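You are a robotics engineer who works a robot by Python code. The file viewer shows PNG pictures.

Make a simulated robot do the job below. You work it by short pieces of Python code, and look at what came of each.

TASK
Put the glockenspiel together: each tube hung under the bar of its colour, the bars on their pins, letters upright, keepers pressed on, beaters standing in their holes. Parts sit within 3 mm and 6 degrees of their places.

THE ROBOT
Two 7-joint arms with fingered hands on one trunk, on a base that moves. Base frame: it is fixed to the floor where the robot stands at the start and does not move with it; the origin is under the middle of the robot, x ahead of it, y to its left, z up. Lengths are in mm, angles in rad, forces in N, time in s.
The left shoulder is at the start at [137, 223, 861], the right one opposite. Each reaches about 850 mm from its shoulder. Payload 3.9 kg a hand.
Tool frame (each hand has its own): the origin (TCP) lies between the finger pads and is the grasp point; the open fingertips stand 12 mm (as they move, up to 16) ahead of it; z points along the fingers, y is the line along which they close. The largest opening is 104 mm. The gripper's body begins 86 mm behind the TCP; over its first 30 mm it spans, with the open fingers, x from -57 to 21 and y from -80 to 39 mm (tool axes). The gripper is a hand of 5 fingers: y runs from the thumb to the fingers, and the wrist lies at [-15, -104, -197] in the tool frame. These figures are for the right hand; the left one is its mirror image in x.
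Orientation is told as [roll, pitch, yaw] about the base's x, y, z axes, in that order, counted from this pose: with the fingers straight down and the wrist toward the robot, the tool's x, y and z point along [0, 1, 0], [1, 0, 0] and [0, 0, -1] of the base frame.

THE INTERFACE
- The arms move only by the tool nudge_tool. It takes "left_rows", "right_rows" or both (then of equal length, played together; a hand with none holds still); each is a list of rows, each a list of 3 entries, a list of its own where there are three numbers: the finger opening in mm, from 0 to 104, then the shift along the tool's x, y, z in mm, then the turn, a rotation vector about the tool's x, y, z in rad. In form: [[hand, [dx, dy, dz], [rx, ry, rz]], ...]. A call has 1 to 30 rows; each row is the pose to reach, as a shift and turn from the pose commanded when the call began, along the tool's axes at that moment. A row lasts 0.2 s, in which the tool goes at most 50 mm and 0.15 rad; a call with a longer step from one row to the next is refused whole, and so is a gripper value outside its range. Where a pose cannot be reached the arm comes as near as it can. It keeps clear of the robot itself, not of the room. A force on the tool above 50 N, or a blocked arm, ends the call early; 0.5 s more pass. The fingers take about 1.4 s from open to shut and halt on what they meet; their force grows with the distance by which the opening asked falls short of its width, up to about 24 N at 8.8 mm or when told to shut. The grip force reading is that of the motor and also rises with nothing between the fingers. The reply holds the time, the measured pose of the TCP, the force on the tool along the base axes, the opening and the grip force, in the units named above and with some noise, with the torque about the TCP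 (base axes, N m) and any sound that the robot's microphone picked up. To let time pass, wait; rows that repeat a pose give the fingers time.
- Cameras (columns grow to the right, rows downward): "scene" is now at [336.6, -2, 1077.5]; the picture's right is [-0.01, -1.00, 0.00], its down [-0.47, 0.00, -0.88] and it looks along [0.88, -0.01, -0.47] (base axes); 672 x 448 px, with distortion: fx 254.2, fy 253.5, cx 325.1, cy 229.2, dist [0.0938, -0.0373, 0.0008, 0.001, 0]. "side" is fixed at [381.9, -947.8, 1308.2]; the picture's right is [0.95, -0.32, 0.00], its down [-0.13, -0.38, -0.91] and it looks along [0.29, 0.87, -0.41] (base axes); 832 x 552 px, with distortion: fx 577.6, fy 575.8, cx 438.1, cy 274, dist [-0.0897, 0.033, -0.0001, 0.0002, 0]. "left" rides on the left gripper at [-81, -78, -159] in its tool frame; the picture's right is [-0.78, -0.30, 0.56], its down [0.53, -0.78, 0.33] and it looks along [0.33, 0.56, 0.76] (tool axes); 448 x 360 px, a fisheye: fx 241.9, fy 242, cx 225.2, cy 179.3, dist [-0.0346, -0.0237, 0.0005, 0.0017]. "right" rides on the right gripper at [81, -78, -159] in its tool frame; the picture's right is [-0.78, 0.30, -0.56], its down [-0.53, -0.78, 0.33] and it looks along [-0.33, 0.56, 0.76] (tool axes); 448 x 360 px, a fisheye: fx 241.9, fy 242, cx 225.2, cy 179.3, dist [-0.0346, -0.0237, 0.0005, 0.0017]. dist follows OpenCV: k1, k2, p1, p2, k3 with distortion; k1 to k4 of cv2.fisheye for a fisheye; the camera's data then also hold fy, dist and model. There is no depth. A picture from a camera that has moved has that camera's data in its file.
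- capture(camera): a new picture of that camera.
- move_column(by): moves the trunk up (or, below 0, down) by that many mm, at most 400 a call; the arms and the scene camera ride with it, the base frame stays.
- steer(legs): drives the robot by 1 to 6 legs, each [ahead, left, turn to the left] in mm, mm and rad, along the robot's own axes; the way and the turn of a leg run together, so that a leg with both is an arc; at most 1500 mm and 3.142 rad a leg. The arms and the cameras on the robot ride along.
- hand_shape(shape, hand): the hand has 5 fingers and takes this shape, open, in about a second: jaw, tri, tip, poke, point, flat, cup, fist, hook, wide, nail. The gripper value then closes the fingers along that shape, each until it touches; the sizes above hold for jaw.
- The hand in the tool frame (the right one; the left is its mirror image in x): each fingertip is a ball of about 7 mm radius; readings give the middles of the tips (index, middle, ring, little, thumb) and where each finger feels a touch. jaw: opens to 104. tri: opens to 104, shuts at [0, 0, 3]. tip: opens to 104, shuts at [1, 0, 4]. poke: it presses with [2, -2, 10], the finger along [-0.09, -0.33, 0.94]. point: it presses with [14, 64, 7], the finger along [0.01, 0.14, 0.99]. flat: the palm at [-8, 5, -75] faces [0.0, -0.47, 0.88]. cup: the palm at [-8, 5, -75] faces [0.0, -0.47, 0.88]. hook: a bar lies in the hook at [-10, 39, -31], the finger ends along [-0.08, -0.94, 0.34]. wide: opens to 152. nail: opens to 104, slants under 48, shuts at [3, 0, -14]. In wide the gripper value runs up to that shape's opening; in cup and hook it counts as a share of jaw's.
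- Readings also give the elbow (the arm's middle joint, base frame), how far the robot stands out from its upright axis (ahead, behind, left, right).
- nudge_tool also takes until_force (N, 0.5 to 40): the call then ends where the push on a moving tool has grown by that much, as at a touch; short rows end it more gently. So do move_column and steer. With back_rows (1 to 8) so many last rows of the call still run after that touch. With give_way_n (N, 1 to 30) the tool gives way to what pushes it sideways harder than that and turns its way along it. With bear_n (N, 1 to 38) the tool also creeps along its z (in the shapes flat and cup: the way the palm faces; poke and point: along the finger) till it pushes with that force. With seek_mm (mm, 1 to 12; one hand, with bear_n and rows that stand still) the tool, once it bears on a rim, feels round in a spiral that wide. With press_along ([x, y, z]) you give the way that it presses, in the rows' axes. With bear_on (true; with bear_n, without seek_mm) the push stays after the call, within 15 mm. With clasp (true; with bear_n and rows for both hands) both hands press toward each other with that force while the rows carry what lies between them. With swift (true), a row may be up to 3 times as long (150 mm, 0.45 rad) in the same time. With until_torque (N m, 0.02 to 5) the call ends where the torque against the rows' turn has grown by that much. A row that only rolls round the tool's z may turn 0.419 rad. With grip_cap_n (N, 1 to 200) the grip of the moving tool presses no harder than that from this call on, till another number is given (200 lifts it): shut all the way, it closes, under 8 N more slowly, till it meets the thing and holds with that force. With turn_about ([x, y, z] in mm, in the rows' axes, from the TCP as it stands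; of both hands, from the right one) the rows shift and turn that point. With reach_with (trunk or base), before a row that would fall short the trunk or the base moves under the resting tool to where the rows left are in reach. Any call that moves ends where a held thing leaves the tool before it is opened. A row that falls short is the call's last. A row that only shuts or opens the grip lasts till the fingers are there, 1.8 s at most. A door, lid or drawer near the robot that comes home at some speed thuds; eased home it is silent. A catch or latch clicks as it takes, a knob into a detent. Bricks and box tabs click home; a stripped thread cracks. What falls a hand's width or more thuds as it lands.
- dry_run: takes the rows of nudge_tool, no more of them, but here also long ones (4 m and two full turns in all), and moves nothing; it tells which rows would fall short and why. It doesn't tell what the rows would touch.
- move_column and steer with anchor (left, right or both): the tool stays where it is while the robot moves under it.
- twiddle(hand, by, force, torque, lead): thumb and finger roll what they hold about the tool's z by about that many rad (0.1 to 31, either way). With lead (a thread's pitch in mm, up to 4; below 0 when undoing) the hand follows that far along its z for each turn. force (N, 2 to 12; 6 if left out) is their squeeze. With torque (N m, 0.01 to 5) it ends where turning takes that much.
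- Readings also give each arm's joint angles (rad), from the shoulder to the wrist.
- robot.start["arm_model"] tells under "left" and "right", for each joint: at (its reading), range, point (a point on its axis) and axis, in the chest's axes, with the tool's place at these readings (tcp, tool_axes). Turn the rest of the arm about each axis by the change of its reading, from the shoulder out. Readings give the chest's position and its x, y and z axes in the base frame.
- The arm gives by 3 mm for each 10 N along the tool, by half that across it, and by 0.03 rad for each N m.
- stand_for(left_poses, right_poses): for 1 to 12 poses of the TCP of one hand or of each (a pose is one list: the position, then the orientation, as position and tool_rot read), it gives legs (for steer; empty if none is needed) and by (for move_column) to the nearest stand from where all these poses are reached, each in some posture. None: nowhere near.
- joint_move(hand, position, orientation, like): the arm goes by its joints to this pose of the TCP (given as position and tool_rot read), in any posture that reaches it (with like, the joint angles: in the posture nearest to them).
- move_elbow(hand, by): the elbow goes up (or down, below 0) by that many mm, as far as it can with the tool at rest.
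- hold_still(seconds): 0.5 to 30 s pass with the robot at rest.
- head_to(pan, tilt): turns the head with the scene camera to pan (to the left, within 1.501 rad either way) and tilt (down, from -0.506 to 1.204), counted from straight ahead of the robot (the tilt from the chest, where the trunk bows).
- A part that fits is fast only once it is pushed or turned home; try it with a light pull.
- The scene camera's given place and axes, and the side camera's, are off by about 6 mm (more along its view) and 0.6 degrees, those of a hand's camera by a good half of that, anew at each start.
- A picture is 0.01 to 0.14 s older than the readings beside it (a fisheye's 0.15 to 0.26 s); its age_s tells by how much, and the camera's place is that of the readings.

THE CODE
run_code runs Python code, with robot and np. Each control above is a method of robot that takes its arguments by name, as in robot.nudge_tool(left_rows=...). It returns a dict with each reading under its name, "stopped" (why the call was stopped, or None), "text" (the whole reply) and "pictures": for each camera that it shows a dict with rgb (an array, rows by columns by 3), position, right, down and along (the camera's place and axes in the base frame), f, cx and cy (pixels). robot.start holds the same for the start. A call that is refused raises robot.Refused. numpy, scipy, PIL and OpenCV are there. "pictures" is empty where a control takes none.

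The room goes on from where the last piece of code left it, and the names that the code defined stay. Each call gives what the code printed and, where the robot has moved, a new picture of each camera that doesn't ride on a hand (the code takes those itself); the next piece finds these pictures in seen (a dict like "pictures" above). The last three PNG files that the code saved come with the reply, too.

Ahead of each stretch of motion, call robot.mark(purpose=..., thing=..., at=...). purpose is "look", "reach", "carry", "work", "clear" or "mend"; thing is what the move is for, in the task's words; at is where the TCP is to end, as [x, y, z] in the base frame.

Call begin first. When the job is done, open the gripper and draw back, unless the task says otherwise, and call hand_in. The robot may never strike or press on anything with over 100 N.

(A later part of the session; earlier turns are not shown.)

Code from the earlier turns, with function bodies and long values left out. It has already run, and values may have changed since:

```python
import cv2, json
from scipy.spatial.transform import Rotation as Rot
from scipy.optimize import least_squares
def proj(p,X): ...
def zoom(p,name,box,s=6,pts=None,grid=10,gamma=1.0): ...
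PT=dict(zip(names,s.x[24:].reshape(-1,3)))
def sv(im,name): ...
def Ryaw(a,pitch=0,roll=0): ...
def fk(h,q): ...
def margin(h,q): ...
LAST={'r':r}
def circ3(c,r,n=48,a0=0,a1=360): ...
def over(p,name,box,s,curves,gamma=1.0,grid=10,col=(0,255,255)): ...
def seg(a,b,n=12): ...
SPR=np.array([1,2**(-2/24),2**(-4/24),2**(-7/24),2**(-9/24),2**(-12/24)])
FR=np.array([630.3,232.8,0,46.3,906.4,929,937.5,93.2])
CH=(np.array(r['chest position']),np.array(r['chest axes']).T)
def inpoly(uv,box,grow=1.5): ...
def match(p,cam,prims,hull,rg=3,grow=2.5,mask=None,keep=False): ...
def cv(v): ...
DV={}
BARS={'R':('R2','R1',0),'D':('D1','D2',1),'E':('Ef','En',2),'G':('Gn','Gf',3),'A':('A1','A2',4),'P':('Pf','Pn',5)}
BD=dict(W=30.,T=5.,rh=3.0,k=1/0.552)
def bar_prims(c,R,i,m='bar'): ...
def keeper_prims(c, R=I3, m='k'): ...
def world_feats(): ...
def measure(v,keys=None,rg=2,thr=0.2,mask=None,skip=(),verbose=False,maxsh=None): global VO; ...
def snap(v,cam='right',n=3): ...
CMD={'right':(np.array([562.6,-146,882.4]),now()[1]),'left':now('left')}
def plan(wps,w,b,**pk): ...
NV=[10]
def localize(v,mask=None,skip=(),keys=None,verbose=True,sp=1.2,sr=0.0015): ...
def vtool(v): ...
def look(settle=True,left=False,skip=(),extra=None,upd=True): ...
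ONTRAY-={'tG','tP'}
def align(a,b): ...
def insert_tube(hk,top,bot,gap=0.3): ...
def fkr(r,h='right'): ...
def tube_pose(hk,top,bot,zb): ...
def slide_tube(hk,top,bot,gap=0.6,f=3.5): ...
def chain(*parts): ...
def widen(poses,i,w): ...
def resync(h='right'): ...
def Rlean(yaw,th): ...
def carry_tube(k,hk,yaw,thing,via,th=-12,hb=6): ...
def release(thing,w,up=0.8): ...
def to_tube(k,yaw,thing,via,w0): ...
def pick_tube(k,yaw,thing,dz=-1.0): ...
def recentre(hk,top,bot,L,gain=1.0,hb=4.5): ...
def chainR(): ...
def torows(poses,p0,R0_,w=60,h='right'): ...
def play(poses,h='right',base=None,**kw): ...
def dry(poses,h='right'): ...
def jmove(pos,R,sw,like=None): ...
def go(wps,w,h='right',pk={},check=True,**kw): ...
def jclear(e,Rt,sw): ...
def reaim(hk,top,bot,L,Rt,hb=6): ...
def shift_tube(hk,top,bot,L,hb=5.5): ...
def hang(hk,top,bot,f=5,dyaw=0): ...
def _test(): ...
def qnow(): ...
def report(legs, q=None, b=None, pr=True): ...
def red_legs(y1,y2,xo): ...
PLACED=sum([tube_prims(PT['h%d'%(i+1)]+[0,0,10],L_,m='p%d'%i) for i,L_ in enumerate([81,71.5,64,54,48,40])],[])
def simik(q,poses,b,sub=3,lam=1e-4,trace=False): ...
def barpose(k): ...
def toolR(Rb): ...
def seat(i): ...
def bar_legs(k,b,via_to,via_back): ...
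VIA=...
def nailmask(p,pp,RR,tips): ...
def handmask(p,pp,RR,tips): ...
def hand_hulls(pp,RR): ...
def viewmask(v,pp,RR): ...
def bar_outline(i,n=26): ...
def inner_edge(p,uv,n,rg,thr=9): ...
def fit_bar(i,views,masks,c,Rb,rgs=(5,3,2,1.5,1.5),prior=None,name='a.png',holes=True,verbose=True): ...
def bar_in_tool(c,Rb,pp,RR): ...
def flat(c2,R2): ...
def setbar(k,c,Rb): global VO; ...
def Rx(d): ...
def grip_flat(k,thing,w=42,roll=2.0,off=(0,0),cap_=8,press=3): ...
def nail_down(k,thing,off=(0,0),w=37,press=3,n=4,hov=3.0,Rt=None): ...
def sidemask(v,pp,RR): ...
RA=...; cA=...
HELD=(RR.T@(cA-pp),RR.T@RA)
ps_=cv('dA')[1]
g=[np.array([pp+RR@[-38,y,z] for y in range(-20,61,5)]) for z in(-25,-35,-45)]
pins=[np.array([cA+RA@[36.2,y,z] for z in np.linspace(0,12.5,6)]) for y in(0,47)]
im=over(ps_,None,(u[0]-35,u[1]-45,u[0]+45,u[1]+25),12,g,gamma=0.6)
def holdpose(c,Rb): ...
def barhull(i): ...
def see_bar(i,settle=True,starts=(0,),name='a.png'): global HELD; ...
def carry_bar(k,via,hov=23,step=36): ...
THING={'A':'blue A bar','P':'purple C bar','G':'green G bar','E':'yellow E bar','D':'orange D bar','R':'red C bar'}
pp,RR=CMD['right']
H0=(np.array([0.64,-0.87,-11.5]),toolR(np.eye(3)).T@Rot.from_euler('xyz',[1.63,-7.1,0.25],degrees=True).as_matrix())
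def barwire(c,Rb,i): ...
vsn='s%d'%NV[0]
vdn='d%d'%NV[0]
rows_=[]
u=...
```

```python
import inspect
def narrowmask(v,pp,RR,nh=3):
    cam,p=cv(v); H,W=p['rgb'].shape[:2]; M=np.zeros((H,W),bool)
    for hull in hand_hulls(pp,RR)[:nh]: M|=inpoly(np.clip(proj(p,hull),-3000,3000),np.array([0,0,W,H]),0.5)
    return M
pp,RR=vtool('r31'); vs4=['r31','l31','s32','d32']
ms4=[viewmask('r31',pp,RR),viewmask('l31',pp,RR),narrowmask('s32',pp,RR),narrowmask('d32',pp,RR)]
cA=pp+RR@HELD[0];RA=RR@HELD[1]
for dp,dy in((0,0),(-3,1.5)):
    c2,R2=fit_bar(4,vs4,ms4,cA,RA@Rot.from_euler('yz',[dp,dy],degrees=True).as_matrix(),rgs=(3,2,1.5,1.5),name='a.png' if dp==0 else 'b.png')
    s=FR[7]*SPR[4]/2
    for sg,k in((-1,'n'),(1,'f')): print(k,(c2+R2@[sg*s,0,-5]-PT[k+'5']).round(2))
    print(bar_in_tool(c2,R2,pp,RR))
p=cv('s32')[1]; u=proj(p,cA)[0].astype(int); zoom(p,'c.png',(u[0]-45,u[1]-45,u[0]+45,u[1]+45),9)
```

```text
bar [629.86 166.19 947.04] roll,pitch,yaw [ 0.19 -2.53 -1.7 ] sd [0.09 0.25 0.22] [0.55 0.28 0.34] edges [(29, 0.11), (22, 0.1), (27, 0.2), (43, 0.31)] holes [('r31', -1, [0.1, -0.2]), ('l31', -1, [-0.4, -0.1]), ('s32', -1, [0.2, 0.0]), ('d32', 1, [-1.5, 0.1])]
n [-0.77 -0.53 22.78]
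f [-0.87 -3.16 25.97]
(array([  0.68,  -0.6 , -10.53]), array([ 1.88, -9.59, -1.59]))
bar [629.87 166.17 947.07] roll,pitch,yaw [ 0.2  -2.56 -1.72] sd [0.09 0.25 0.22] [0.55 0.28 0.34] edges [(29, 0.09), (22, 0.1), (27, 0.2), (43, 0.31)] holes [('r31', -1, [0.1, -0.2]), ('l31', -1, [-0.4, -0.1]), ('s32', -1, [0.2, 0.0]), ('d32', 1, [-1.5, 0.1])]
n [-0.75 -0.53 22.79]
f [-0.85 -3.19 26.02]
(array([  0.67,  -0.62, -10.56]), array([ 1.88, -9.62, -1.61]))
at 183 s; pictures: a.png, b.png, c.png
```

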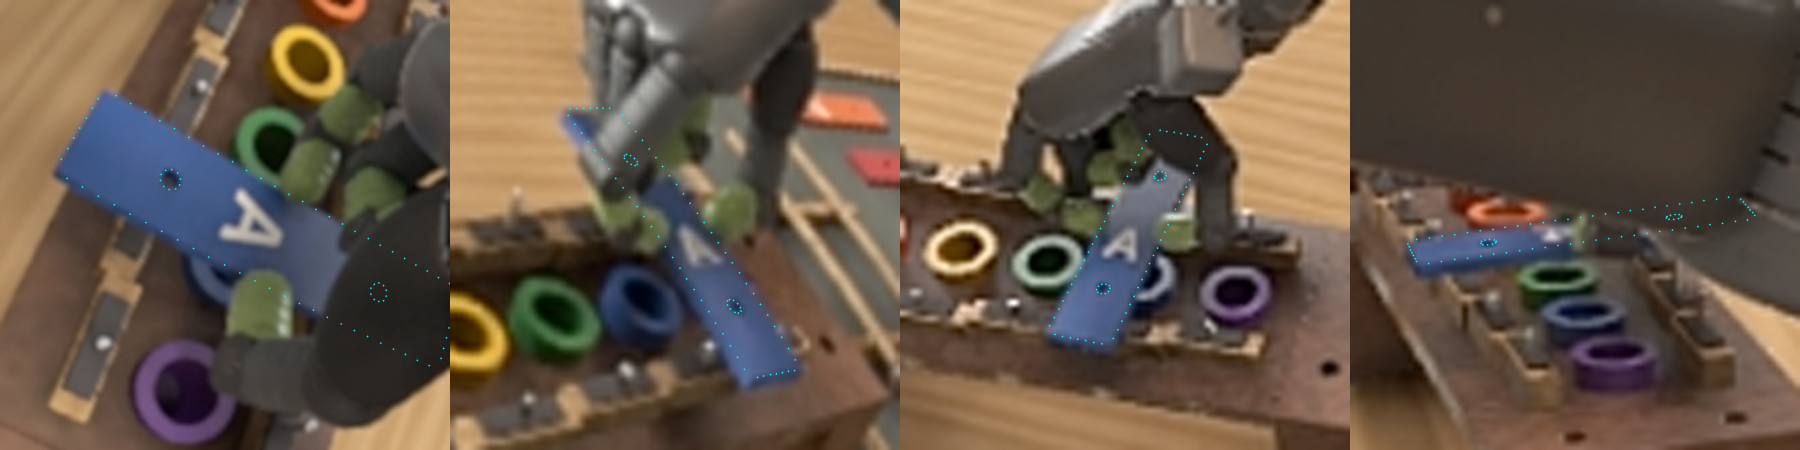

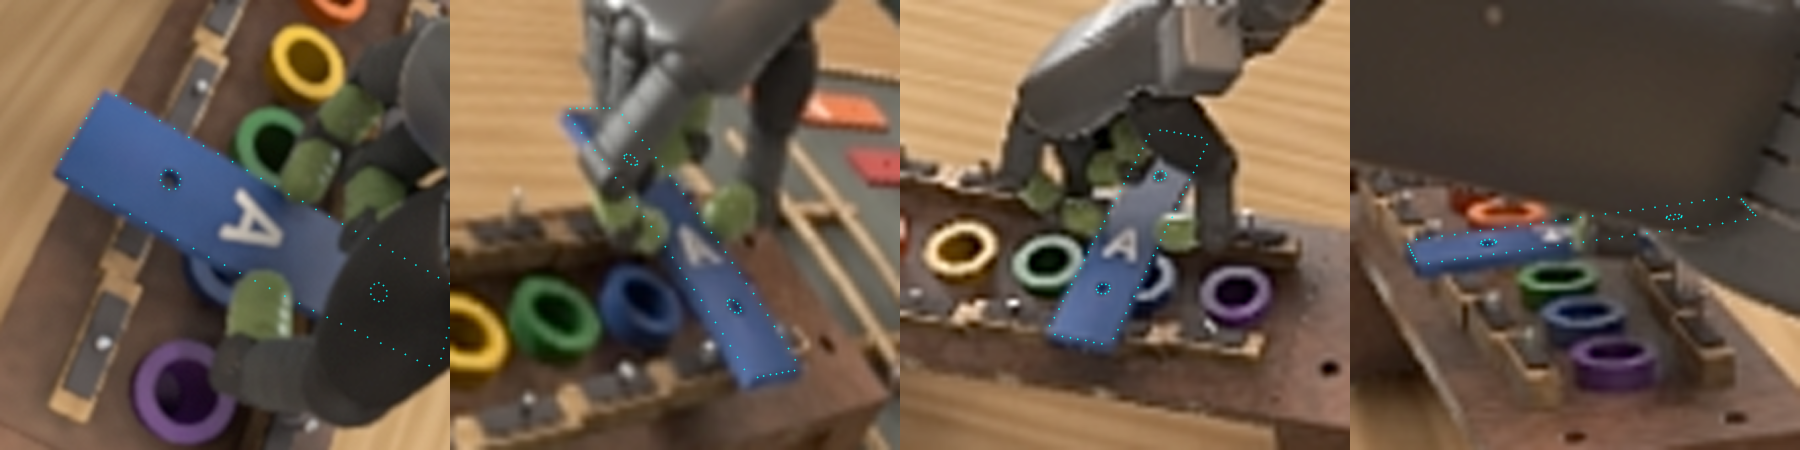

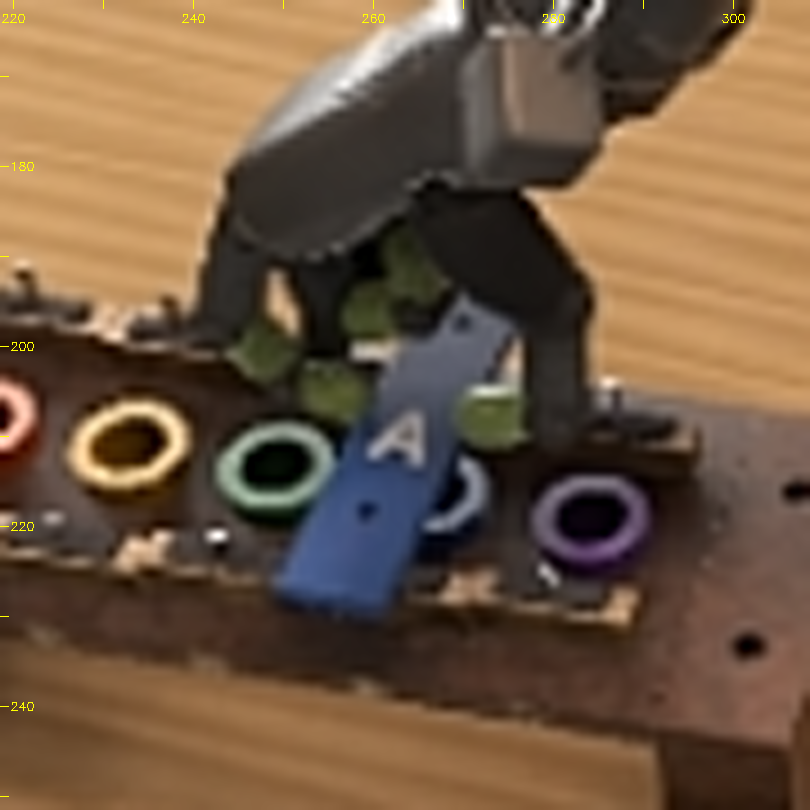

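```python
def barmasks(i,vs,pp,RR,c,Rb):
    s=FR[7]*SPR[i]/2; out=[]
    for v in vs:
        cam,p=cv(v)
        if cam=='scene':
            M=narrowmask(v,pp,RR)
            for sg in(-1,1):
                u=proj(p,c+Rb@[sg*s,0,0])[0].astype(int); M[u[1]-1:u[1]+2,u[0]-1:u[0]+2]=False
        elif cam=='side':
            M=narrowmask(v,pp,RR); H,W=M.shape
            M|=inpoly(proj(p,np.array([c+Rb@[x,y,z] for x in(-10,110) for y in(-25,25) for z in(-8,5)])),np.array([0,0,W,H]),0.5)
        else: M=viewmask(v,pp,RR)
        out.append(M)
    return out
def holeerr(i,c,Rb):
    s=FR[7]*SPR[i]/2
    e=[c+Rb@[sg*s,0,-BD['T']]-PT[k+str(i+1)] for sg,k in((-1,'n'),(1,'f'))]; print('near',e[0].round(2),'far',e[1].round(2)); return e
ms4=barmasks(4,vs4,pp,RR,c2,R2)
c2,R2=fit_bar(4,vs4,ms4,c2,R2,rgs=(2,1.5,1.5),name='a.png'); holeerr(4,c2,R2); print(bar_in_tool(c2,R2,pp,RR))
for v in ('s32','d32'): print(v,DV[v])
import re
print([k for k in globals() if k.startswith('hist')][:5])
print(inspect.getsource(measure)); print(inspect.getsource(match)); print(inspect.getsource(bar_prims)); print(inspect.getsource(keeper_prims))
```

```text
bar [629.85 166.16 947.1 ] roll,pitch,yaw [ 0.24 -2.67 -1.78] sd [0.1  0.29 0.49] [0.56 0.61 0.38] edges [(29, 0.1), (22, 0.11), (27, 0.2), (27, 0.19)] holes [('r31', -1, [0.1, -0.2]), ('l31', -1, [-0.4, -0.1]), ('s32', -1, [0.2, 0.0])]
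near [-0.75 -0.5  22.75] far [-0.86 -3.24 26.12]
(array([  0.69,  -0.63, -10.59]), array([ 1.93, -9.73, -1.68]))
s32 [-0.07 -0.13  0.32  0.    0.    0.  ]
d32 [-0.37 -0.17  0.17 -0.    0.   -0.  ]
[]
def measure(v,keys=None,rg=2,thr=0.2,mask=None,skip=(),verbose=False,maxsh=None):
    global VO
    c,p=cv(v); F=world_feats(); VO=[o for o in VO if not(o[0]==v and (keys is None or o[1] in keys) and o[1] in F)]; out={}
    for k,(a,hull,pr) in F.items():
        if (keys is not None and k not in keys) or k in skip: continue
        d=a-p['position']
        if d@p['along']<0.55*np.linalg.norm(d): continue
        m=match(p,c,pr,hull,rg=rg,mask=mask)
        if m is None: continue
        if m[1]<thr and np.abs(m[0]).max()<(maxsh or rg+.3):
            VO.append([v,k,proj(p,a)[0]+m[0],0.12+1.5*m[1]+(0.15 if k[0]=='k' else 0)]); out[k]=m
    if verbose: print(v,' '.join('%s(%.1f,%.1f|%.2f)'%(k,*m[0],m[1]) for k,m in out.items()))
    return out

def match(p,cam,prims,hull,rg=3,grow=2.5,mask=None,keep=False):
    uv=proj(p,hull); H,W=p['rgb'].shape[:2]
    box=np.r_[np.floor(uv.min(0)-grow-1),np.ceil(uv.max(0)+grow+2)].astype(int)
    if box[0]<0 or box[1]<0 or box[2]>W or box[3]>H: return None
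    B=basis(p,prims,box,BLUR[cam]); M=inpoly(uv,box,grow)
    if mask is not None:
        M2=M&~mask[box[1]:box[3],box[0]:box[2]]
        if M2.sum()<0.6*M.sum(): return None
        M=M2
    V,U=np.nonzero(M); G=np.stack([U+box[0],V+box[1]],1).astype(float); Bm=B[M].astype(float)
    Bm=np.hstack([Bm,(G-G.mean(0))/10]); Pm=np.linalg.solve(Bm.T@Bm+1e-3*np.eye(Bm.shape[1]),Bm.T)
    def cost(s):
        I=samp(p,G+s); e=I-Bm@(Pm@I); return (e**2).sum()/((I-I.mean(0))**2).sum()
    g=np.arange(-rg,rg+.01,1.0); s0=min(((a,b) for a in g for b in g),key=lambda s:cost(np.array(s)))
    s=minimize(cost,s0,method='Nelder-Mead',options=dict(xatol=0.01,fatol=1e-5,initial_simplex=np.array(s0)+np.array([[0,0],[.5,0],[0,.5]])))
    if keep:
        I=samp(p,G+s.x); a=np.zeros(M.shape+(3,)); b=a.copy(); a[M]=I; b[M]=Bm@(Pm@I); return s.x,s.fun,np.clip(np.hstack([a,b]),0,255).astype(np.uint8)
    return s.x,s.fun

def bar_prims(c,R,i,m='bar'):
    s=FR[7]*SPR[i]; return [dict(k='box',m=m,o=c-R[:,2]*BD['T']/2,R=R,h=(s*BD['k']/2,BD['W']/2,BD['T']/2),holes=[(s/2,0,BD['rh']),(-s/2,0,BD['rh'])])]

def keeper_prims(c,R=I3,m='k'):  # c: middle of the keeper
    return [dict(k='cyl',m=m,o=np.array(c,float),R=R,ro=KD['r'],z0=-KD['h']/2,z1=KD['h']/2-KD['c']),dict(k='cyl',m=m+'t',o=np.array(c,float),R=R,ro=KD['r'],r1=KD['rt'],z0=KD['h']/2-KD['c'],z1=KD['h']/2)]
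at 183 s; pictures: a.png
```

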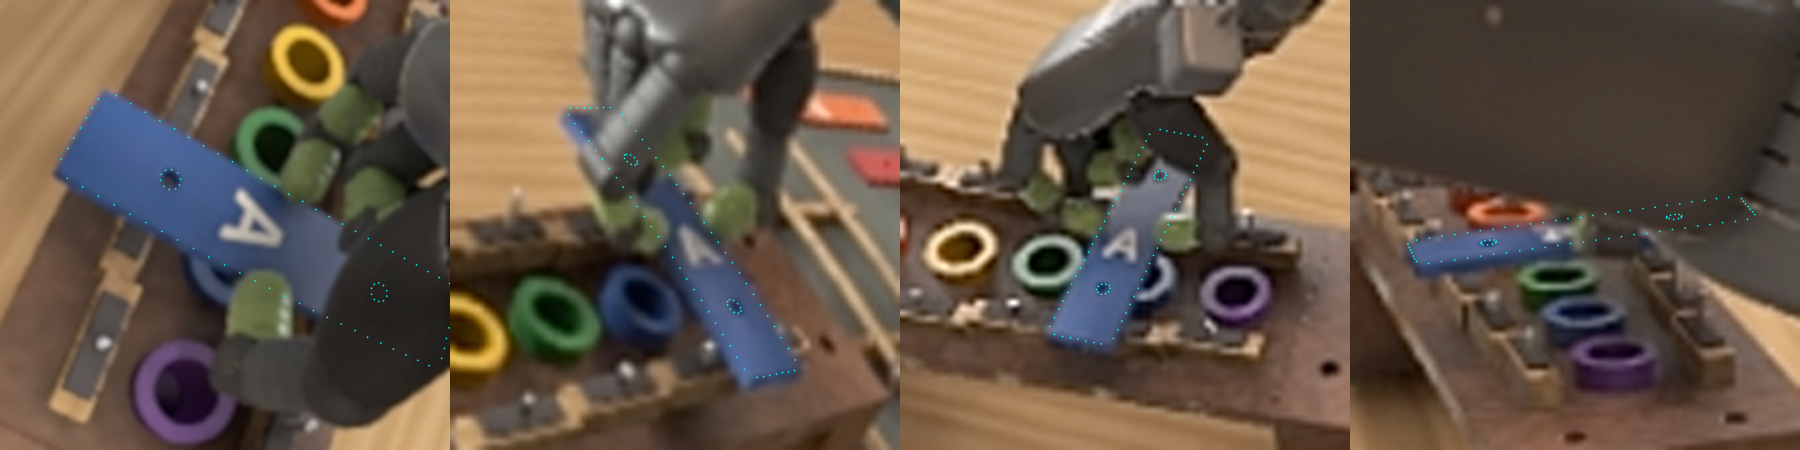

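```python
def blob(p,u,r=2.6,sg=0.9):
    g=p['rgb'].astype(float).mean(2); U,V=np.meshgrid(np.arange(int(u[0])-6,int(u[0])+8),np.arange(int(u[1])-6,int(u[1])+8)); u=np.array(u,float)
    for it in range(2):
        m=np.hypot(U-u[0],V-u[1])<=r; x,y,z=U[m]-u[0],V[m]-u[1],g[V[m],U[m]]
        f=lambda t:t[0]+t[1]*x+t[2]*y-t[3]*np.exp(-((x-t[4])**2+(y-t[5])**2)/(2*t[6]**2))-z
        s=least_squares(f,[z.max(),0,0,z.max()-z.min(),0,0,sg],bounds=([-1e3,-50,-50,0,-2,-2,.5],[1e3,50,50,400,2,2,1.6])); u=u+s.x[4:6]
    return u,s.x[3],float(np.std(s.fun))
p=cv('s32')[1]
for sg in(-1,1):
    u=proj(p,c2+R2@[sg*FR[7]*SPR[4]/2,0,0])[0]; b_=blob(p,u); print(sg,u,b_[0]-u,b_[1:], 'mm/px',np.linalg.norm(c2-p['position'])/p['f'])
```

```text
-1 [259.47 218.44] [-0.2  -0.16] (np.float64(68.75736404548266), 2.3616391940884576) mm/px 2.618373793735462
1 [270.06 197.29] [-0.17  0.15] (np.float64(62.85846159881369), 7.985669523797308) mm/px 2.618373793735462
at 183 s; pictures: none, as the robot has not moved
```

```python
HELD=(RR.T@(c2-pp),RR.T@R2)
def see_bar4(i,settle=True,name='a.png',sig=(1.5,1.5,1.2)):
    global HELD
    v=look(settle=settle,left=True,extra=barhull(i)); pp,RR=vtool(v); n_=NV[0]; vs=[v,LAST['vl']]
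    for cam,nm in(('scene','s%d'%(100+n_)),('side','d%d'%(100+n_))):
        snap(nm,cam); M=viewmask(nm,pp,RR); H,W=M.shape
        for hull in barhull(i)(pp,RR): M|=inpoly(proj(cv(nm)[1],hull),np.array([0,0,W,H]),1)
        localize(nm,M,verbose=False); vs.append(nm)
    h0=HELD; c=pp+RR@h0[0]; Rb=RR@h0[1]; ms=barmasks(i,vs,pp,RR,c,Rb); s=FR[7]*SPR[i]/2; ps=cv(vs[2])[1]
    bl=[]
    for sg in(-1,1):
        u=proj(ps,c+Rb@[sg*s,0,0])[0]; b_=blob(ps,u)
        if b_[1]>25 and np.linalg.norm(b_[0]-u)<1.6 and b_[2]<0.2*b_[1]: bl.append((sg,b_[0]))
    def pri(c2,R2): return np.concatenate([(RR.T@(c2-pp)-h0[0])/sig]+[(proj(ps,c2+R2@[sg*s,0,0])[0]-u)/0.22 for sg,u in bl if sg>0])
    c,Rb=fit_bar(i,vs,ms,c,Rb,rgs=(3,2,1.5,1.5),prior=pri,name=name)
    print('head blobs',[(sg,(u-proj(ps,c+Rb@[sg*s,0,0])[0]).round(2)) for sg,u in bl])
    HELD=(RR.T@(c-pp),RR.T@Rb); print('in hand',bar_in_tool(c,Rb,pp,RR)); holeerr(i,c,Rb); LAST['vs']=vs; return c,Rb
CMD['right']=(pp,RR)
s_,Rs_=seat(4); a_,Rt_=holdpose(s_+[0,0,20.5],Rs_)
robot.mark(purpose='carry',thing=THING['A'],at=holdpose(s_,Rs_)[0].round(1).tolist())
play([(a_,Rt_,0)])
cb,Rbb=see_bar4(4)
```

```text
t 183.5  | at [628.9 169.4 933.2] off aim [-0.9  1.1  0.6] [-0.36 -0.13  0.03] | F [-0.4, -0.8, -1.4]  w 24.0 gf 8.0 | q [ 1.16  0.57 -1.14  1.41  1.47 -1.12 -0.2 ] elb z 1102
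    ['right_touch: [[-0.4, 14.5, -8.7], -, -, -, [-0.1, -16.4, -8.9]]']
r33 right 11 feats, med 0.14 px shift [ 0.4 -0.5  1. ] [-0.01  0.05  0.11]
tool seen [628.97 168.56 932.84] minus cmd [-0.79  0.23  0.24] [-0.32 -0.15 -0.13]
l33 left 13 feats, med 0.12 px shift [0.4 0.2 0.8] [0.05 0.   0.09]
bar [630.03 168.52 942.97] roll,pitch,yaw [ 0.04 -0.13  0.36] sd [0.1  0.22 0.35] [0.55 0.44 0.3 ] edges [(29, 0.11), (20, 0.19), (27, 0.4), (27, 0.31)] holes [('r33', -1, [0.1, -0.2]), ('l33', -1, [-0.3, -0.1]), ('s133', -1, [-0.1, 0.2]), ('d133', -1, [-0.1, 1.9])]
head blobs [(-1, array([ 0.23, -0.17])), (1, array([-0.01, -0.02]))]
in hand (array([  0.66,  -0.43, -10.15]), array([ 2.28, -9.72, -1.57]))
near [-0.85  0.49 20.21] far [-0.85  0.46 20.38]
at 184 s; pictures: scene, side, a.png
```

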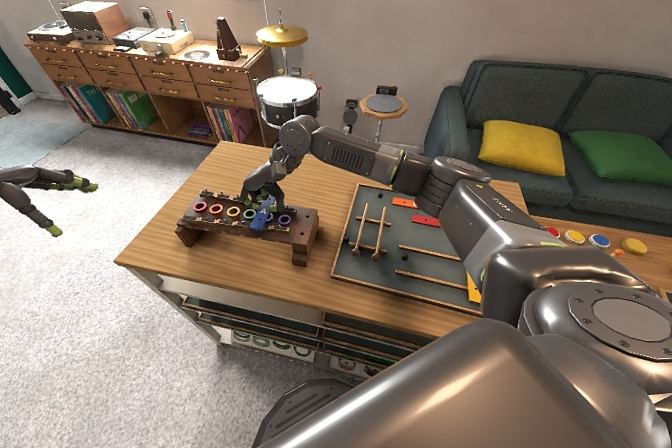

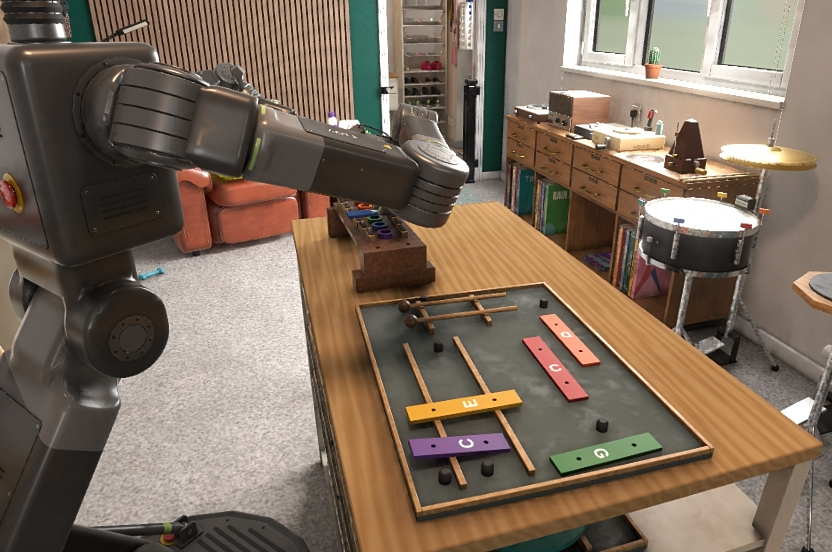

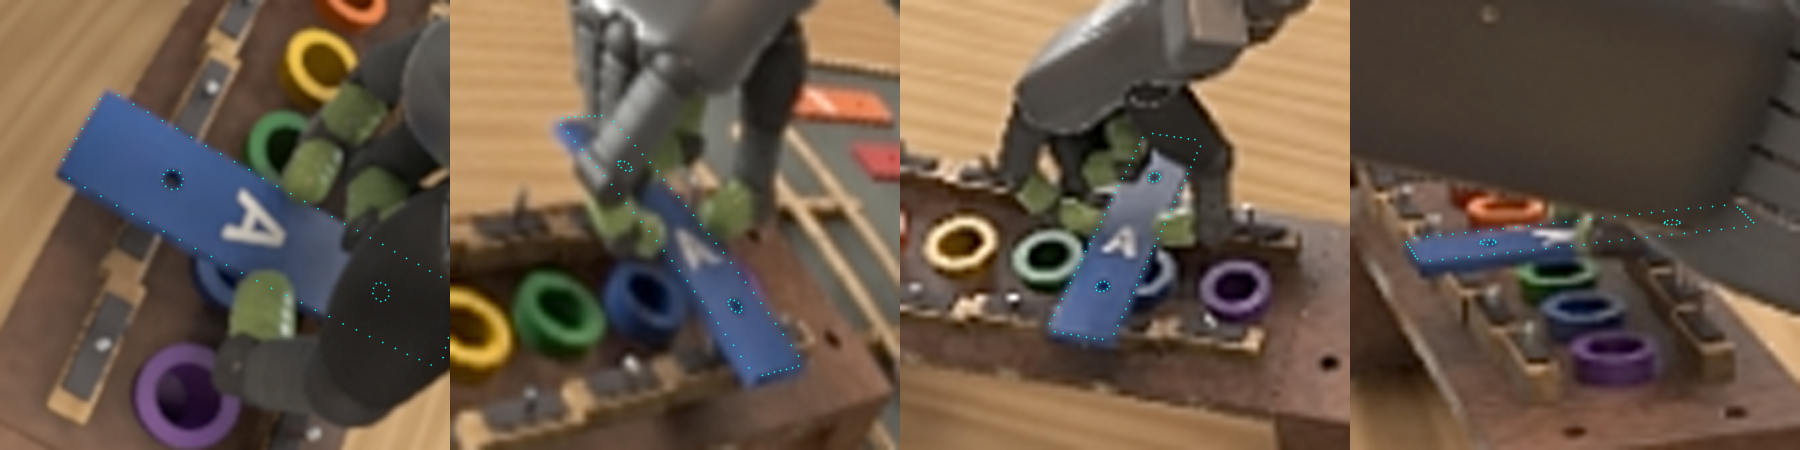

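```python
def lower_bar(i,c,Rb,h0,h1,n=3,uf=3):
    e=holeerr(i,c,Rb); m=(e[0]+e[1])/2; b=CMD['right']; a=b[0]-[m[0],m[1],0]
    zs=np.linspace(min(h0,m[2]),h1,n+1)
    return play([(a+[0,0,z-m[2]],b[1],0) for z in zs],until_force=uf)
lower_bar(4,cb,Rbb,19.5,11.5,n=2)
cb,Rbb=see_bar4(4)
```

```text
near [-0.85  0.49 20.21] far [-0.85  0.46 20.38]
t 185.0  | at [630.7 169.  923.8] off aim [ 0.8  0.9 -0.3] [-0.22 -0.02  0.02] | F [-0.4, -0.1, -1.2]  w 23.7 gf 7.9 | q [ 1.14  0.57 -1.14  1.39  1.46 -1.11 -0.22] elb z 1099
    ['right_touch: [[-1.1, 13.9, -8.3], -, -, -, [-1.4, -15.9, -7.9]]']
r34 right 9 feats, med 0.15 px shift [ 0.1  0.3 -0.1] [0.05 0.07 0.07]
tool seen [630.51 168.59 923.19] minus cmd [ 0.69  0.5  -0.85] [-0.06 -0.08 -0.05]
l34 left 12 feats, med 0.12 px shift [-0.3  0.8  1. ] [0.07 0.01 0.05]
bar [631.82 168.11 933.29] roll,pitch,yaw [ 0.71 -1.28  0.97] sd [0.12 0.29 0.5 ] [0.57 0.62 0.39] edges [(29, 0.13), (22, 0.1), (26, 0.2), (27, 0.21)] holes [('r34', -1, [0.7, -0.5]), ('l34', -1, [-0.3, 0.2]), ('s134', -1, [0.0, -0.2]), ('d134', -1, [0.3, -0.3])]
head blobs [(-1, array([-0.11, -0.03]))]
in hand (array([  0.4 ,  -0.87, -10.15]), array([  2.91, -10.81,  -0.93]))
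near [ 1.05 -0.24  9.81] far [ 1.02  0.5  11.43]
at 186 s; pictures: scene, side, a.png
```

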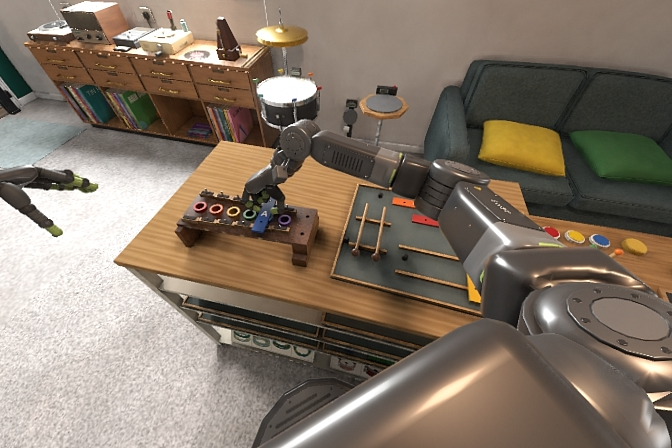

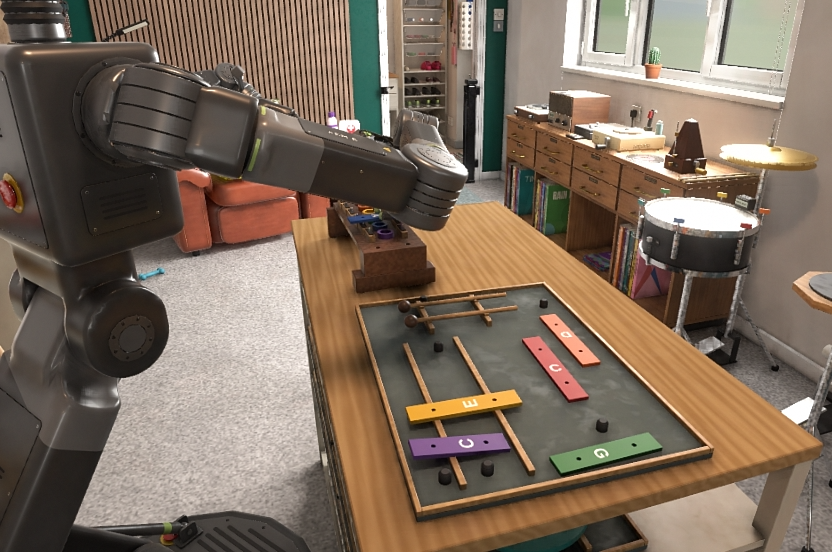

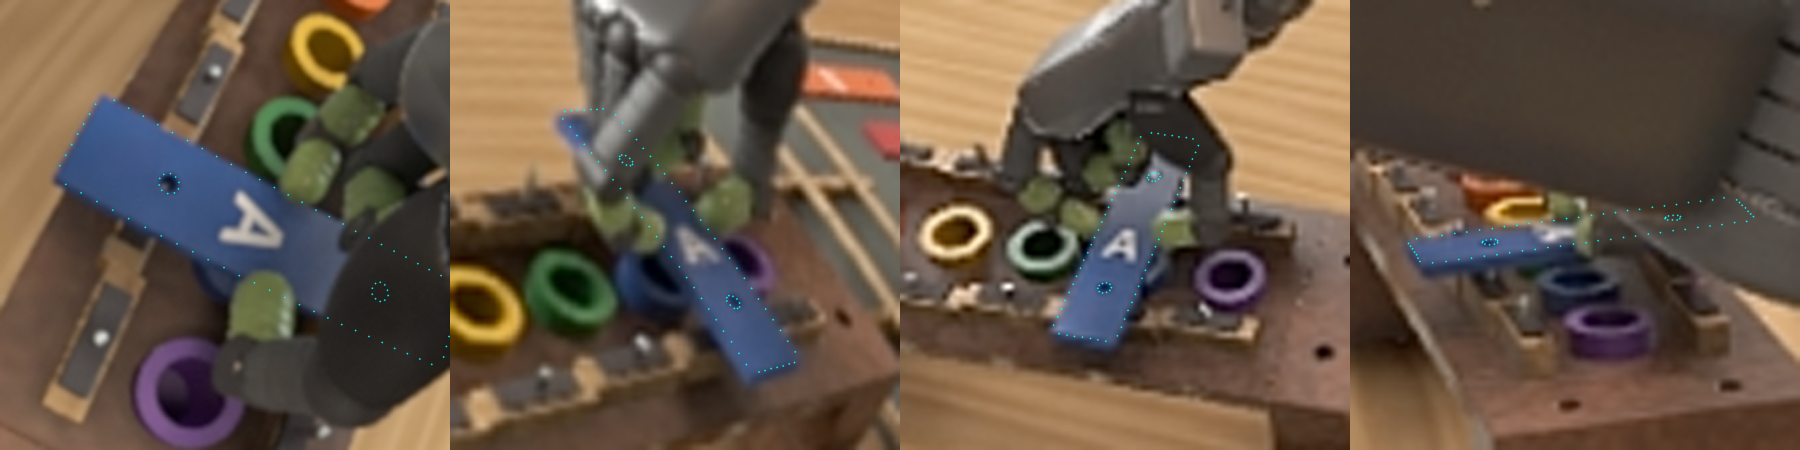

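```python
b=CMD['right']; a_=b[0]+[-0.7,-0.1,0]
r=play([(a_+[0,0,-z],b[1],0) for z in(1,4,7,10)],until_force=3)
cb,Rbb=see_bar4(4)
```

```text
t 187.2 STOP stopped in row 4 (right hand): the force on the tool changed by as much as was asked; the commanded pose now l | at [630.5 168.7 915.1] off aim [0.6 0.2 1.9] [-0.04  0.05  0.28] | F [0.1, 0.3, 0.3]  w 23.8 gf 8.1 | q [ 1.13  0.56 -1.14  1.38  1.45 -1.09 -0.23] elb z 1097
    ['right_touch: [[-1.0, 14.7, -9.4], -, -, -, [0.5, -16.3, -8.4]]']
r35 right 10 feats, med 0.11 px shift [ 0.9  0.5 -0.7] [-0.02  0.04  0.33]
tool seen [630.67 168.88 913.93] minus cmd [ 0.22  0.19 -1.16] [ 0.07  0.15 -0.29]
l35 left 13 feats, med 0.17 px shift [0.3 0.4 0.3] [ 0.05 -0.02 -0.01]
bar [632.05 168.52 924.58] roll,pitch,yaw [ 0.43 -0.47  0.51] sd [0.12 0.24 0.42] [0.53 0.54 0.31] edges [(29, 0.09), (21, 0.12), (26, 0.2), (27, 0.1)] holes [('l35', -1, [0.2, 0.0])]
head blobs [(-1, array([-0.69,  0.85])), (1, array([-0.06, -0.29]))]
in hand (array([  0.45,  -0.78, -10.71]), array([  2.67, -10.18,  -1.37]))
near [1.2  0.43 1.62] far [1.2  0.59 2.21]
at 188 s; pictures: scene, side, a.png
```

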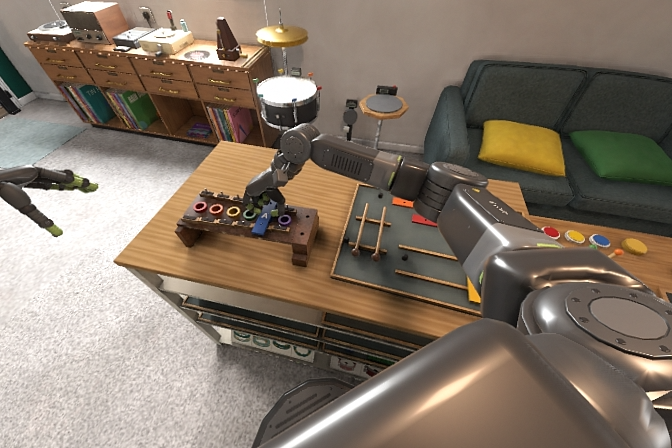

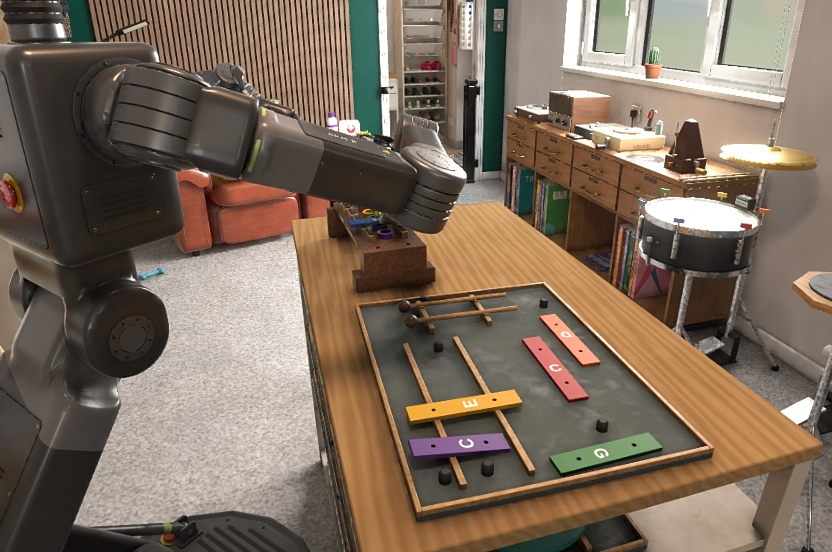

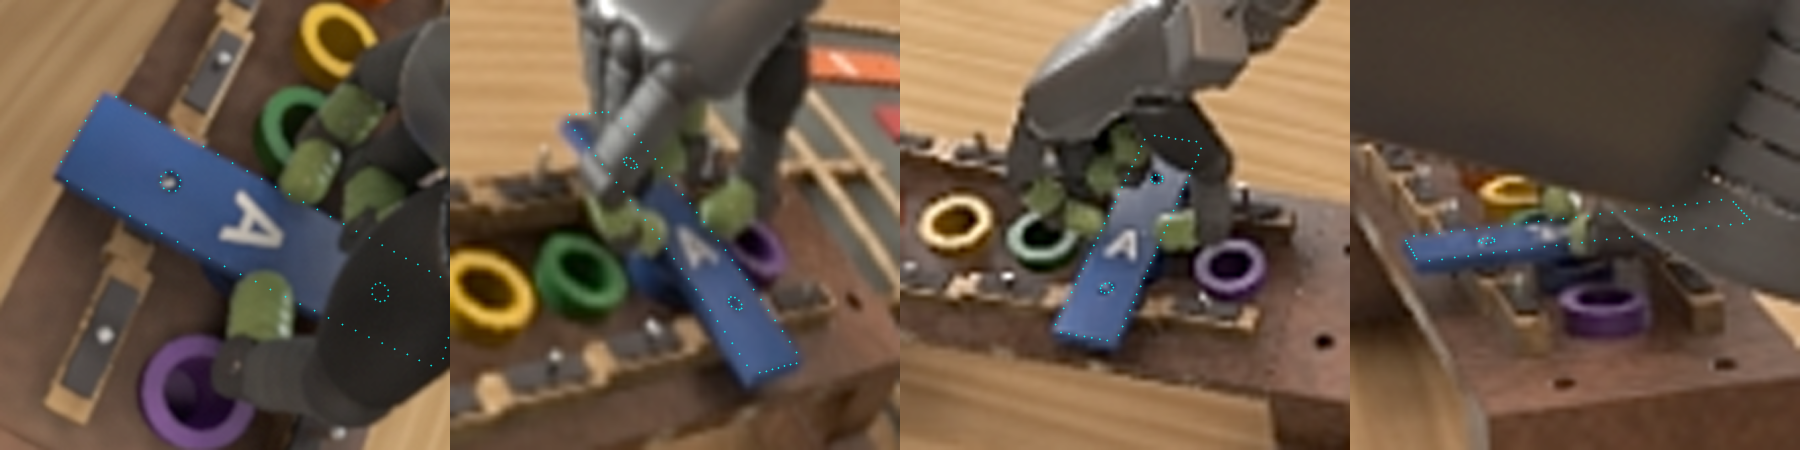

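```python
print(LAST['r']['right_fingertips']); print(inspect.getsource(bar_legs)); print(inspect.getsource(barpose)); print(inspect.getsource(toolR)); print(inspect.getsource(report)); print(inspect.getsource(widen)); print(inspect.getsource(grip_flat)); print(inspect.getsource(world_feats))
print(ONTRAY, {k:PT[k].round(1) for k in PT if k[0] in 'kbtP' or k[0]=='E'})
print(type(PLACED), len(PLACED))
p=cv(LAST['vs'][3])[1]; zoom(p,'a.png',(380,370,580,510),6)
```

```text
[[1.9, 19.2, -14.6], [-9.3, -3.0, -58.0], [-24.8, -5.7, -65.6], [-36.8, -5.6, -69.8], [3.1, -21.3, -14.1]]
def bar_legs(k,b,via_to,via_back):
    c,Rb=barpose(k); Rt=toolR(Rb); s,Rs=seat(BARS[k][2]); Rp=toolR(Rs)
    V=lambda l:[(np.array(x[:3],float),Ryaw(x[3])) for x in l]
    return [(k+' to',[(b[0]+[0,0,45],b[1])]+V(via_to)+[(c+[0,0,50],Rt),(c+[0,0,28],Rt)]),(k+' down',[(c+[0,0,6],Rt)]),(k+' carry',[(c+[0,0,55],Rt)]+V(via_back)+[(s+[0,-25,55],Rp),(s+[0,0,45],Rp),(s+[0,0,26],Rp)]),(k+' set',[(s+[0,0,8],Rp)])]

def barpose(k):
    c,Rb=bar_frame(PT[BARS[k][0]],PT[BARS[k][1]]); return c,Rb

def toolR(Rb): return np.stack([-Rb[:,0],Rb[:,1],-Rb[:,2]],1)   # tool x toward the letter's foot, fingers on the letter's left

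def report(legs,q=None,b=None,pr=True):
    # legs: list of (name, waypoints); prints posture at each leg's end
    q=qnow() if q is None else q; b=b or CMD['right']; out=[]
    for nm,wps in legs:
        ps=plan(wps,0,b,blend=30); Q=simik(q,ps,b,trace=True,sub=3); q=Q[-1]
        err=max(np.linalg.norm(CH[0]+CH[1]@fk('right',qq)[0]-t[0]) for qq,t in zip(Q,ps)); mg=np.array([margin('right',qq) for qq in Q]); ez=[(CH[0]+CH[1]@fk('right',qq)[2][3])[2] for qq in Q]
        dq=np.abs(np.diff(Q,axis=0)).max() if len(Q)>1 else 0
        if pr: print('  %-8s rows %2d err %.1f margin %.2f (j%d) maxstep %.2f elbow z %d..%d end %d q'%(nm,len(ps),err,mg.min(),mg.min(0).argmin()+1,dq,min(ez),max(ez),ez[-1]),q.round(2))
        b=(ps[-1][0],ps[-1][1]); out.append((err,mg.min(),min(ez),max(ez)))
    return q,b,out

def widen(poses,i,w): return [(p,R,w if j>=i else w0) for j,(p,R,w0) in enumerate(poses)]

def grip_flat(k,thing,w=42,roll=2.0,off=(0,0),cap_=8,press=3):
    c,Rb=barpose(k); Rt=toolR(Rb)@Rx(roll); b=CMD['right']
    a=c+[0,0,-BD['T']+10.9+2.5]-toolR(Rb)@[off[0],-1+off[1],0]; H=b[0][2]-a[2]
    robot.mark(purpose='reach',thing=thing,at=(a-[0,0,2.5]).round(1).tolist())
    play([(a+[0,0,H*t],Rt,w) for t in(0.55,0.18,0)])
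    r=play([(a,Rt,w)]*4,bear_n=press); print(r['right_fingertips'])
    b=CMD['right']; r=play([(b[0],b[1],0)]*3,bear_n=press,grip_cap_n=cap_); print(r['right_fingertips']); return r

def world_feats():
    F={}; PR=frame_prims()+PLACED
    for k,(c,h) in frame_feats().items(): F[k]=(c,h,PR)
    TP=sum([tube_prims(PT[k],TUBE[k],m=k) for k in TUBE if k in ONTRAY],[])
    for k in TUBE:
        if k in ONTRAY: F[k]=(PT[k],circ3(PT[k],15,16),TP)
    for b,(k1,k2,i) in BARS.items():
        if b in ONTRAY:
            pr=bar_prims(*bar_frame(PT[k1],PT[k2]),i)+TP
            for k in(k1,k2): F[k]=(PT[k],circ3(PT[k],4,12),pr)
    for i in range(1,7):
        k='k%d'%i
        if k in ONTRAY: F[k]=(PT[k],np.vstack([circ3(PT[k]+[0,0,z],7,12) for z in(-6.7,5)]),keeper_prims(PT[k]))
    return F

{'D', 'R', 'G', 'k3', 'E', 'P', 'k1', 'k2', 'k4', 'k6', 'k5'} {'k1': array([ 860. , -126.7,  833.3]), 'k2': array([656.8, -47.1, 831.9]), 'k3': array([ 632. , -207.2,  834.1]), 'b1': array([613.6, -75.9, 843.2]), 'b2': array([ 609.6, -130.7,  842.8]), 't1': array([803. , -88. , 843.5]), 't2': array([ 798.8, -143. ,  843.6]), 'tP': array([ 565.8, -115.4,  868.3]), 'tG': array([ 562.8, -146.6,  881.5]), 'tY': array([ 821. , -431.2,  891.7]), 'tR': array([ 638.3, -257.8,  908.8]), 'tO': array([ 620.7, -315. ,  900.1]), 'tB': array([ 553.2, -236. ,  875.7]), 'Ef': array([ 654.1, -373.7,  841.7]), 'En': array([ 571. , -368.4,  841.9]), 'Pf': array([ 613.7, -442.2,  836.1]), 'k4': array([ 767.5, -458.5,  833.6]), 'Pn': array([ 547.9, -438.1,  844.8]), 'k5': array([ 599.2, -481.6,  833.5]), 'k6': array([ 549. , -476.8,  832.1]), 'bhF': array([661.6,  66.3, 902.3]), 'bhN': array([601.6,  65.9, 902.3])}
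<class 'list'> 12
at 188 s; pictures: a.png
```

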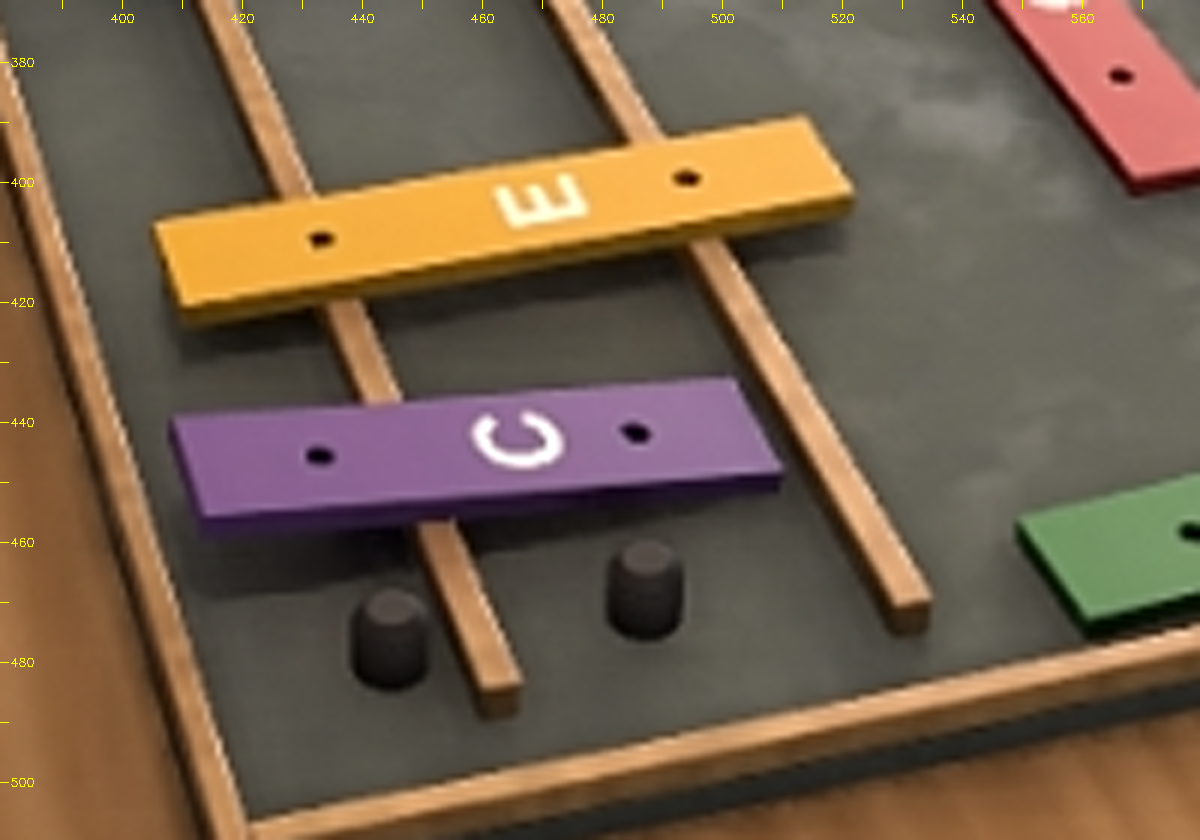

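```python
b=CMD['right']
q,b2,o=report(bar_legs('E',b,*VIA['E']))
q,b2,o=report(bar_legs('P',b2,*VIA['P']),q,b2)
print([ (x['k'],x.get('m'),np.round(x['o'],1),x.get('ro'),x.get('z0'),x.get('z1')) for x in PLACED[:2]])
print([ (x['at'],x['range']) for x in robot.start['arm_model']['right']['joints']] if 'joints' in robot.start['arm_model']['right'] else robot.start['arm_model']['right'].keys())
```

```text
E to     rows 30 err 0.1 margin 0.04 (j6) maxstep 0.18 elbow z 1100..1221 end 1216 q [ 0.57  1.61 -1.14  2.13  1.13 -1.7   2.92]
  E down   rows  1 err 0.1 margin 0.06 (j7) maxstep 0.00 elbow z 1204..1204 end 1204 q [ 0.55  1.57 -1.16  2.09  1.09 -1.67  2.94]
  E carry  rows 30 err 0.1 margin 0.05 (j6) maxstep 0.17 elbow z 1116..1224 end 1116 q [ 1.24  0.31 -1.18  1.18  1.26 -1.06 -0.16]
  E set    rows  1 err 0.1 margin 0.71 (j2) maxstep 0.00 elbow z 1108..1108 end 1108 q [ 1.21  0.3  -1.18  1.16  1.25 -1.03 -0.18]
  P to     rows 30 err 0.1 margin 0.16 (j6) maxstep 0.19 elbow z 1114..1271 end 1265 q [ 0.58  1.8  -1.3   2.11  1.19 -1.51  2.74]
  P down   rows  1 err 0.1 margin 0.24 (j7) maxstep 0.00 elbow z 1251..1251 end 1251 q [ 0.56  1.75 -1.33  2.08  1.16 -1.48  2.76]
  P carry  rows 31 err 0.1 margin 0.19 (j6) maxstep 0.15 elbow z 1105..1275 end 1105 q [ 1.1   0.74 -1.11  1.69  1.29 -1.08 -0.09]
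  P set    rows  1 err 0.1 margin 0.84 (j4) maxstep 0.00 elbow z 1098..1098 end 1098 q [ 1.07  0.73 -1.12  1.67  1.27 -1.05 -0.1 ]
[('cyl', 'p0c', array([629.6, 356.2, 912.3]), 16.1, -10, 0), ('cyl', 'p0b', array([629.6, 356.2, 912.3]), 12, -81, -10)]
dict_keys(['at', 'range', 'point', 'axis', 'slides', 'tcp', 'tool_axes'])
at 188 s; pictures: none, as the robot has not moved
```

```python
import time
def legs_cost(legs,q=None,b=None,maxrows=30,rstep=0.135):
    q=qnow() if q is None else q; b=b or CMD['right']; m=9; rows=0; bad=0; ezm=2000
    for nm,wps in legs:
        ps=plan(wps,0,b,blend=30,rstep=rstep); Q=simik(q,ps,b,trace=True,sub=2); q=Q[-1]
        m=min(m,np.array([margin('right',qq) for qq in Q]).min()); rows+=len(ps); bad+=max(0,len(ps)-maxrows)
        bad+=np.linalg.norm(CH[0]+CH[1]@fk('right',q)[0]-ps[-1][0])>2; ezm=min(ezm,(CH[0]+CH[1]@fk('right',q)[2][3])[2]); b=(ps[-1][0],ps[-1][1])
    return m,rows,bad,ezm,q
def search_via(mk,via,secs=60,q=None,b=None,cap=0.3,seed=0):
    rng=np.random.default_rng(seed); t0=time.time()
    def sc(v):
        m,rows,bad,ez,_=legs_cost(mk(v),q,b); return min(m,cap)-0.006*rows-0.1*bad-max(0,1090-ez)*0.005,m,rows
    best=[[list(map(float,x)) for x in l] for l in via]; sb=sc(best); n=0
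    while time.time()-t0<secs:
        s=rng.choice([0.3,1]); v=[[[x[0]+rng.normal()*22*s,x[1]+rng.normal()*25*s,x[2],x[3]+rng.normal()*8*s] if rng.random()<.5 else x for x in l] for l in best]; s2=sc(v); n+=1
        if s2[0]>sb[0]: best,sb=v,s2
    print(n,'tries',np.round(sb,3),[[np.round(x).astype(int).tolist() for x in l] for l in best]); return best
b=CMD['right']
vE=search_via(lambda v:bar_legs('E',b,*v),([(680,0,975,30),(690,-200,935,-35),(640,-340,905,-80)],VIA['E'][1]),secs=100)
q,b2,o=report(bar_legs('E',b,*vE))
```

```text
1257 tries [-0.29  0.06 59.  ] [[[541, 108, 975, 35], [762, -222, 935, -56], [697, -297, 905, -75]], [[675, -334, 915, -80], [712, -152, 950, 0], [707, -7, 980, 22]]]
  E to     rows 30 err 0.1 margin 0.06 (j6) maxstep 0.24 elbow z 1100..1222 end 1216 q [ 0.52  1.61 -1.09  2.13  1.13 -1.7   2.93]
  E down   rows  1 err 0.1 margin 0.06 (j7) maxstep 0.00 elbow z 1203..1203 end 1203 q [ 0.5   1.57 -1.11  2.09  1.09 -1.67  2.94]
  E carry  rows 31 err 0.1 margin 0.07 (j7) maxstep 0.16 elbow z 1107..1225 end 1107 q [ 1.21  0.3  -1.11  1.18  1.21 -1.09 -0.18]
  E set    rows  1 err 0.1 margin 0.69 (j2) maxstep 0.00 elbow z 1099..1099 end 1099 q [ 1.18  0.29 -1.12  1.16  1.2  -1.06 -0.19]
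at 188 s; pictures: none, as the robot has not moved
```

```python
def let_go(thing,w=36,up=42):
    b=CMD['right']; robot.mark(purpose='clear',thing=thing,at=(b[0]+[0,0,up]).round(1).tolist())
    return play([(b[0],b[1],w)]*2+[(b[0]+[0,0,up*t],b[1],w) for t in(0.12,0.45,1)])
r=let_go(THING['A']); print(r['right_fingertips'])
def check_bar(i,name='a.png'):
    s,Rs=seat(i); hl=lambda pp,RR:[np.array([s+Rs@[x,y,z] for x in(-90,90) for y in(-17,17) for z in(1,-6)])]
    v=look(left=True,extra=hl); pp,RR=vtool(v); vs=[v,LAST['vl']]
    c,Rb=fit_bar(i,vs,[viewmask(x,pp,RR) for x in vs],s,Rs,rgs=(3,2,1.5),name=name,holes=False); holeerr(i,c,Rb); return c,Rb
cb,Rbb=check_bar(4)
```

```text
t 190.1  | at [629.4 168.8 956.7] off aim [-1.3 -0.1  0.8] [-0.08 -0.23  0.58] | F [0.2, -0.5, 0.1]  w 35.4 gf 0.1 | q [ 1.19  0.57 -1.11  1.42  1.48 -1.17 -0.19] elb z 1113
[[2.2, 25.5, -13.8], [-8.7, -3.1, -47.6], [-24.7, -6.6, -55.1], [-36.4, -7.9, -61.6], [2.0, -26.1, -13.9]]
r36 right 11 feats, med 0.22 px shift [ 0.8 -0.   0.1] [0.03 0.08 0.15]
tool seen [629.62 168.48 956.78] minus cmd [-1.05 -0.4   0.85] [ 0.01 -0.18  0.46]
l36 left 14 feats, med 0.15 px shift [0.2 0.7 0.8] [0.04 0.01 0.01]
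bar [631.86 168.32 924.76] roll,pitch,yaw [1.51 0.05 0.57] sd [0.16 0.12 0.2 ] [0.75 0.32 0.19] edges [(40, 0.18), (40, 0.19)] holes []
near [0.96 0.29 2.13] far [0.96 0.52 2.06]
at 191 s; pictures: scene, side, a.png
```

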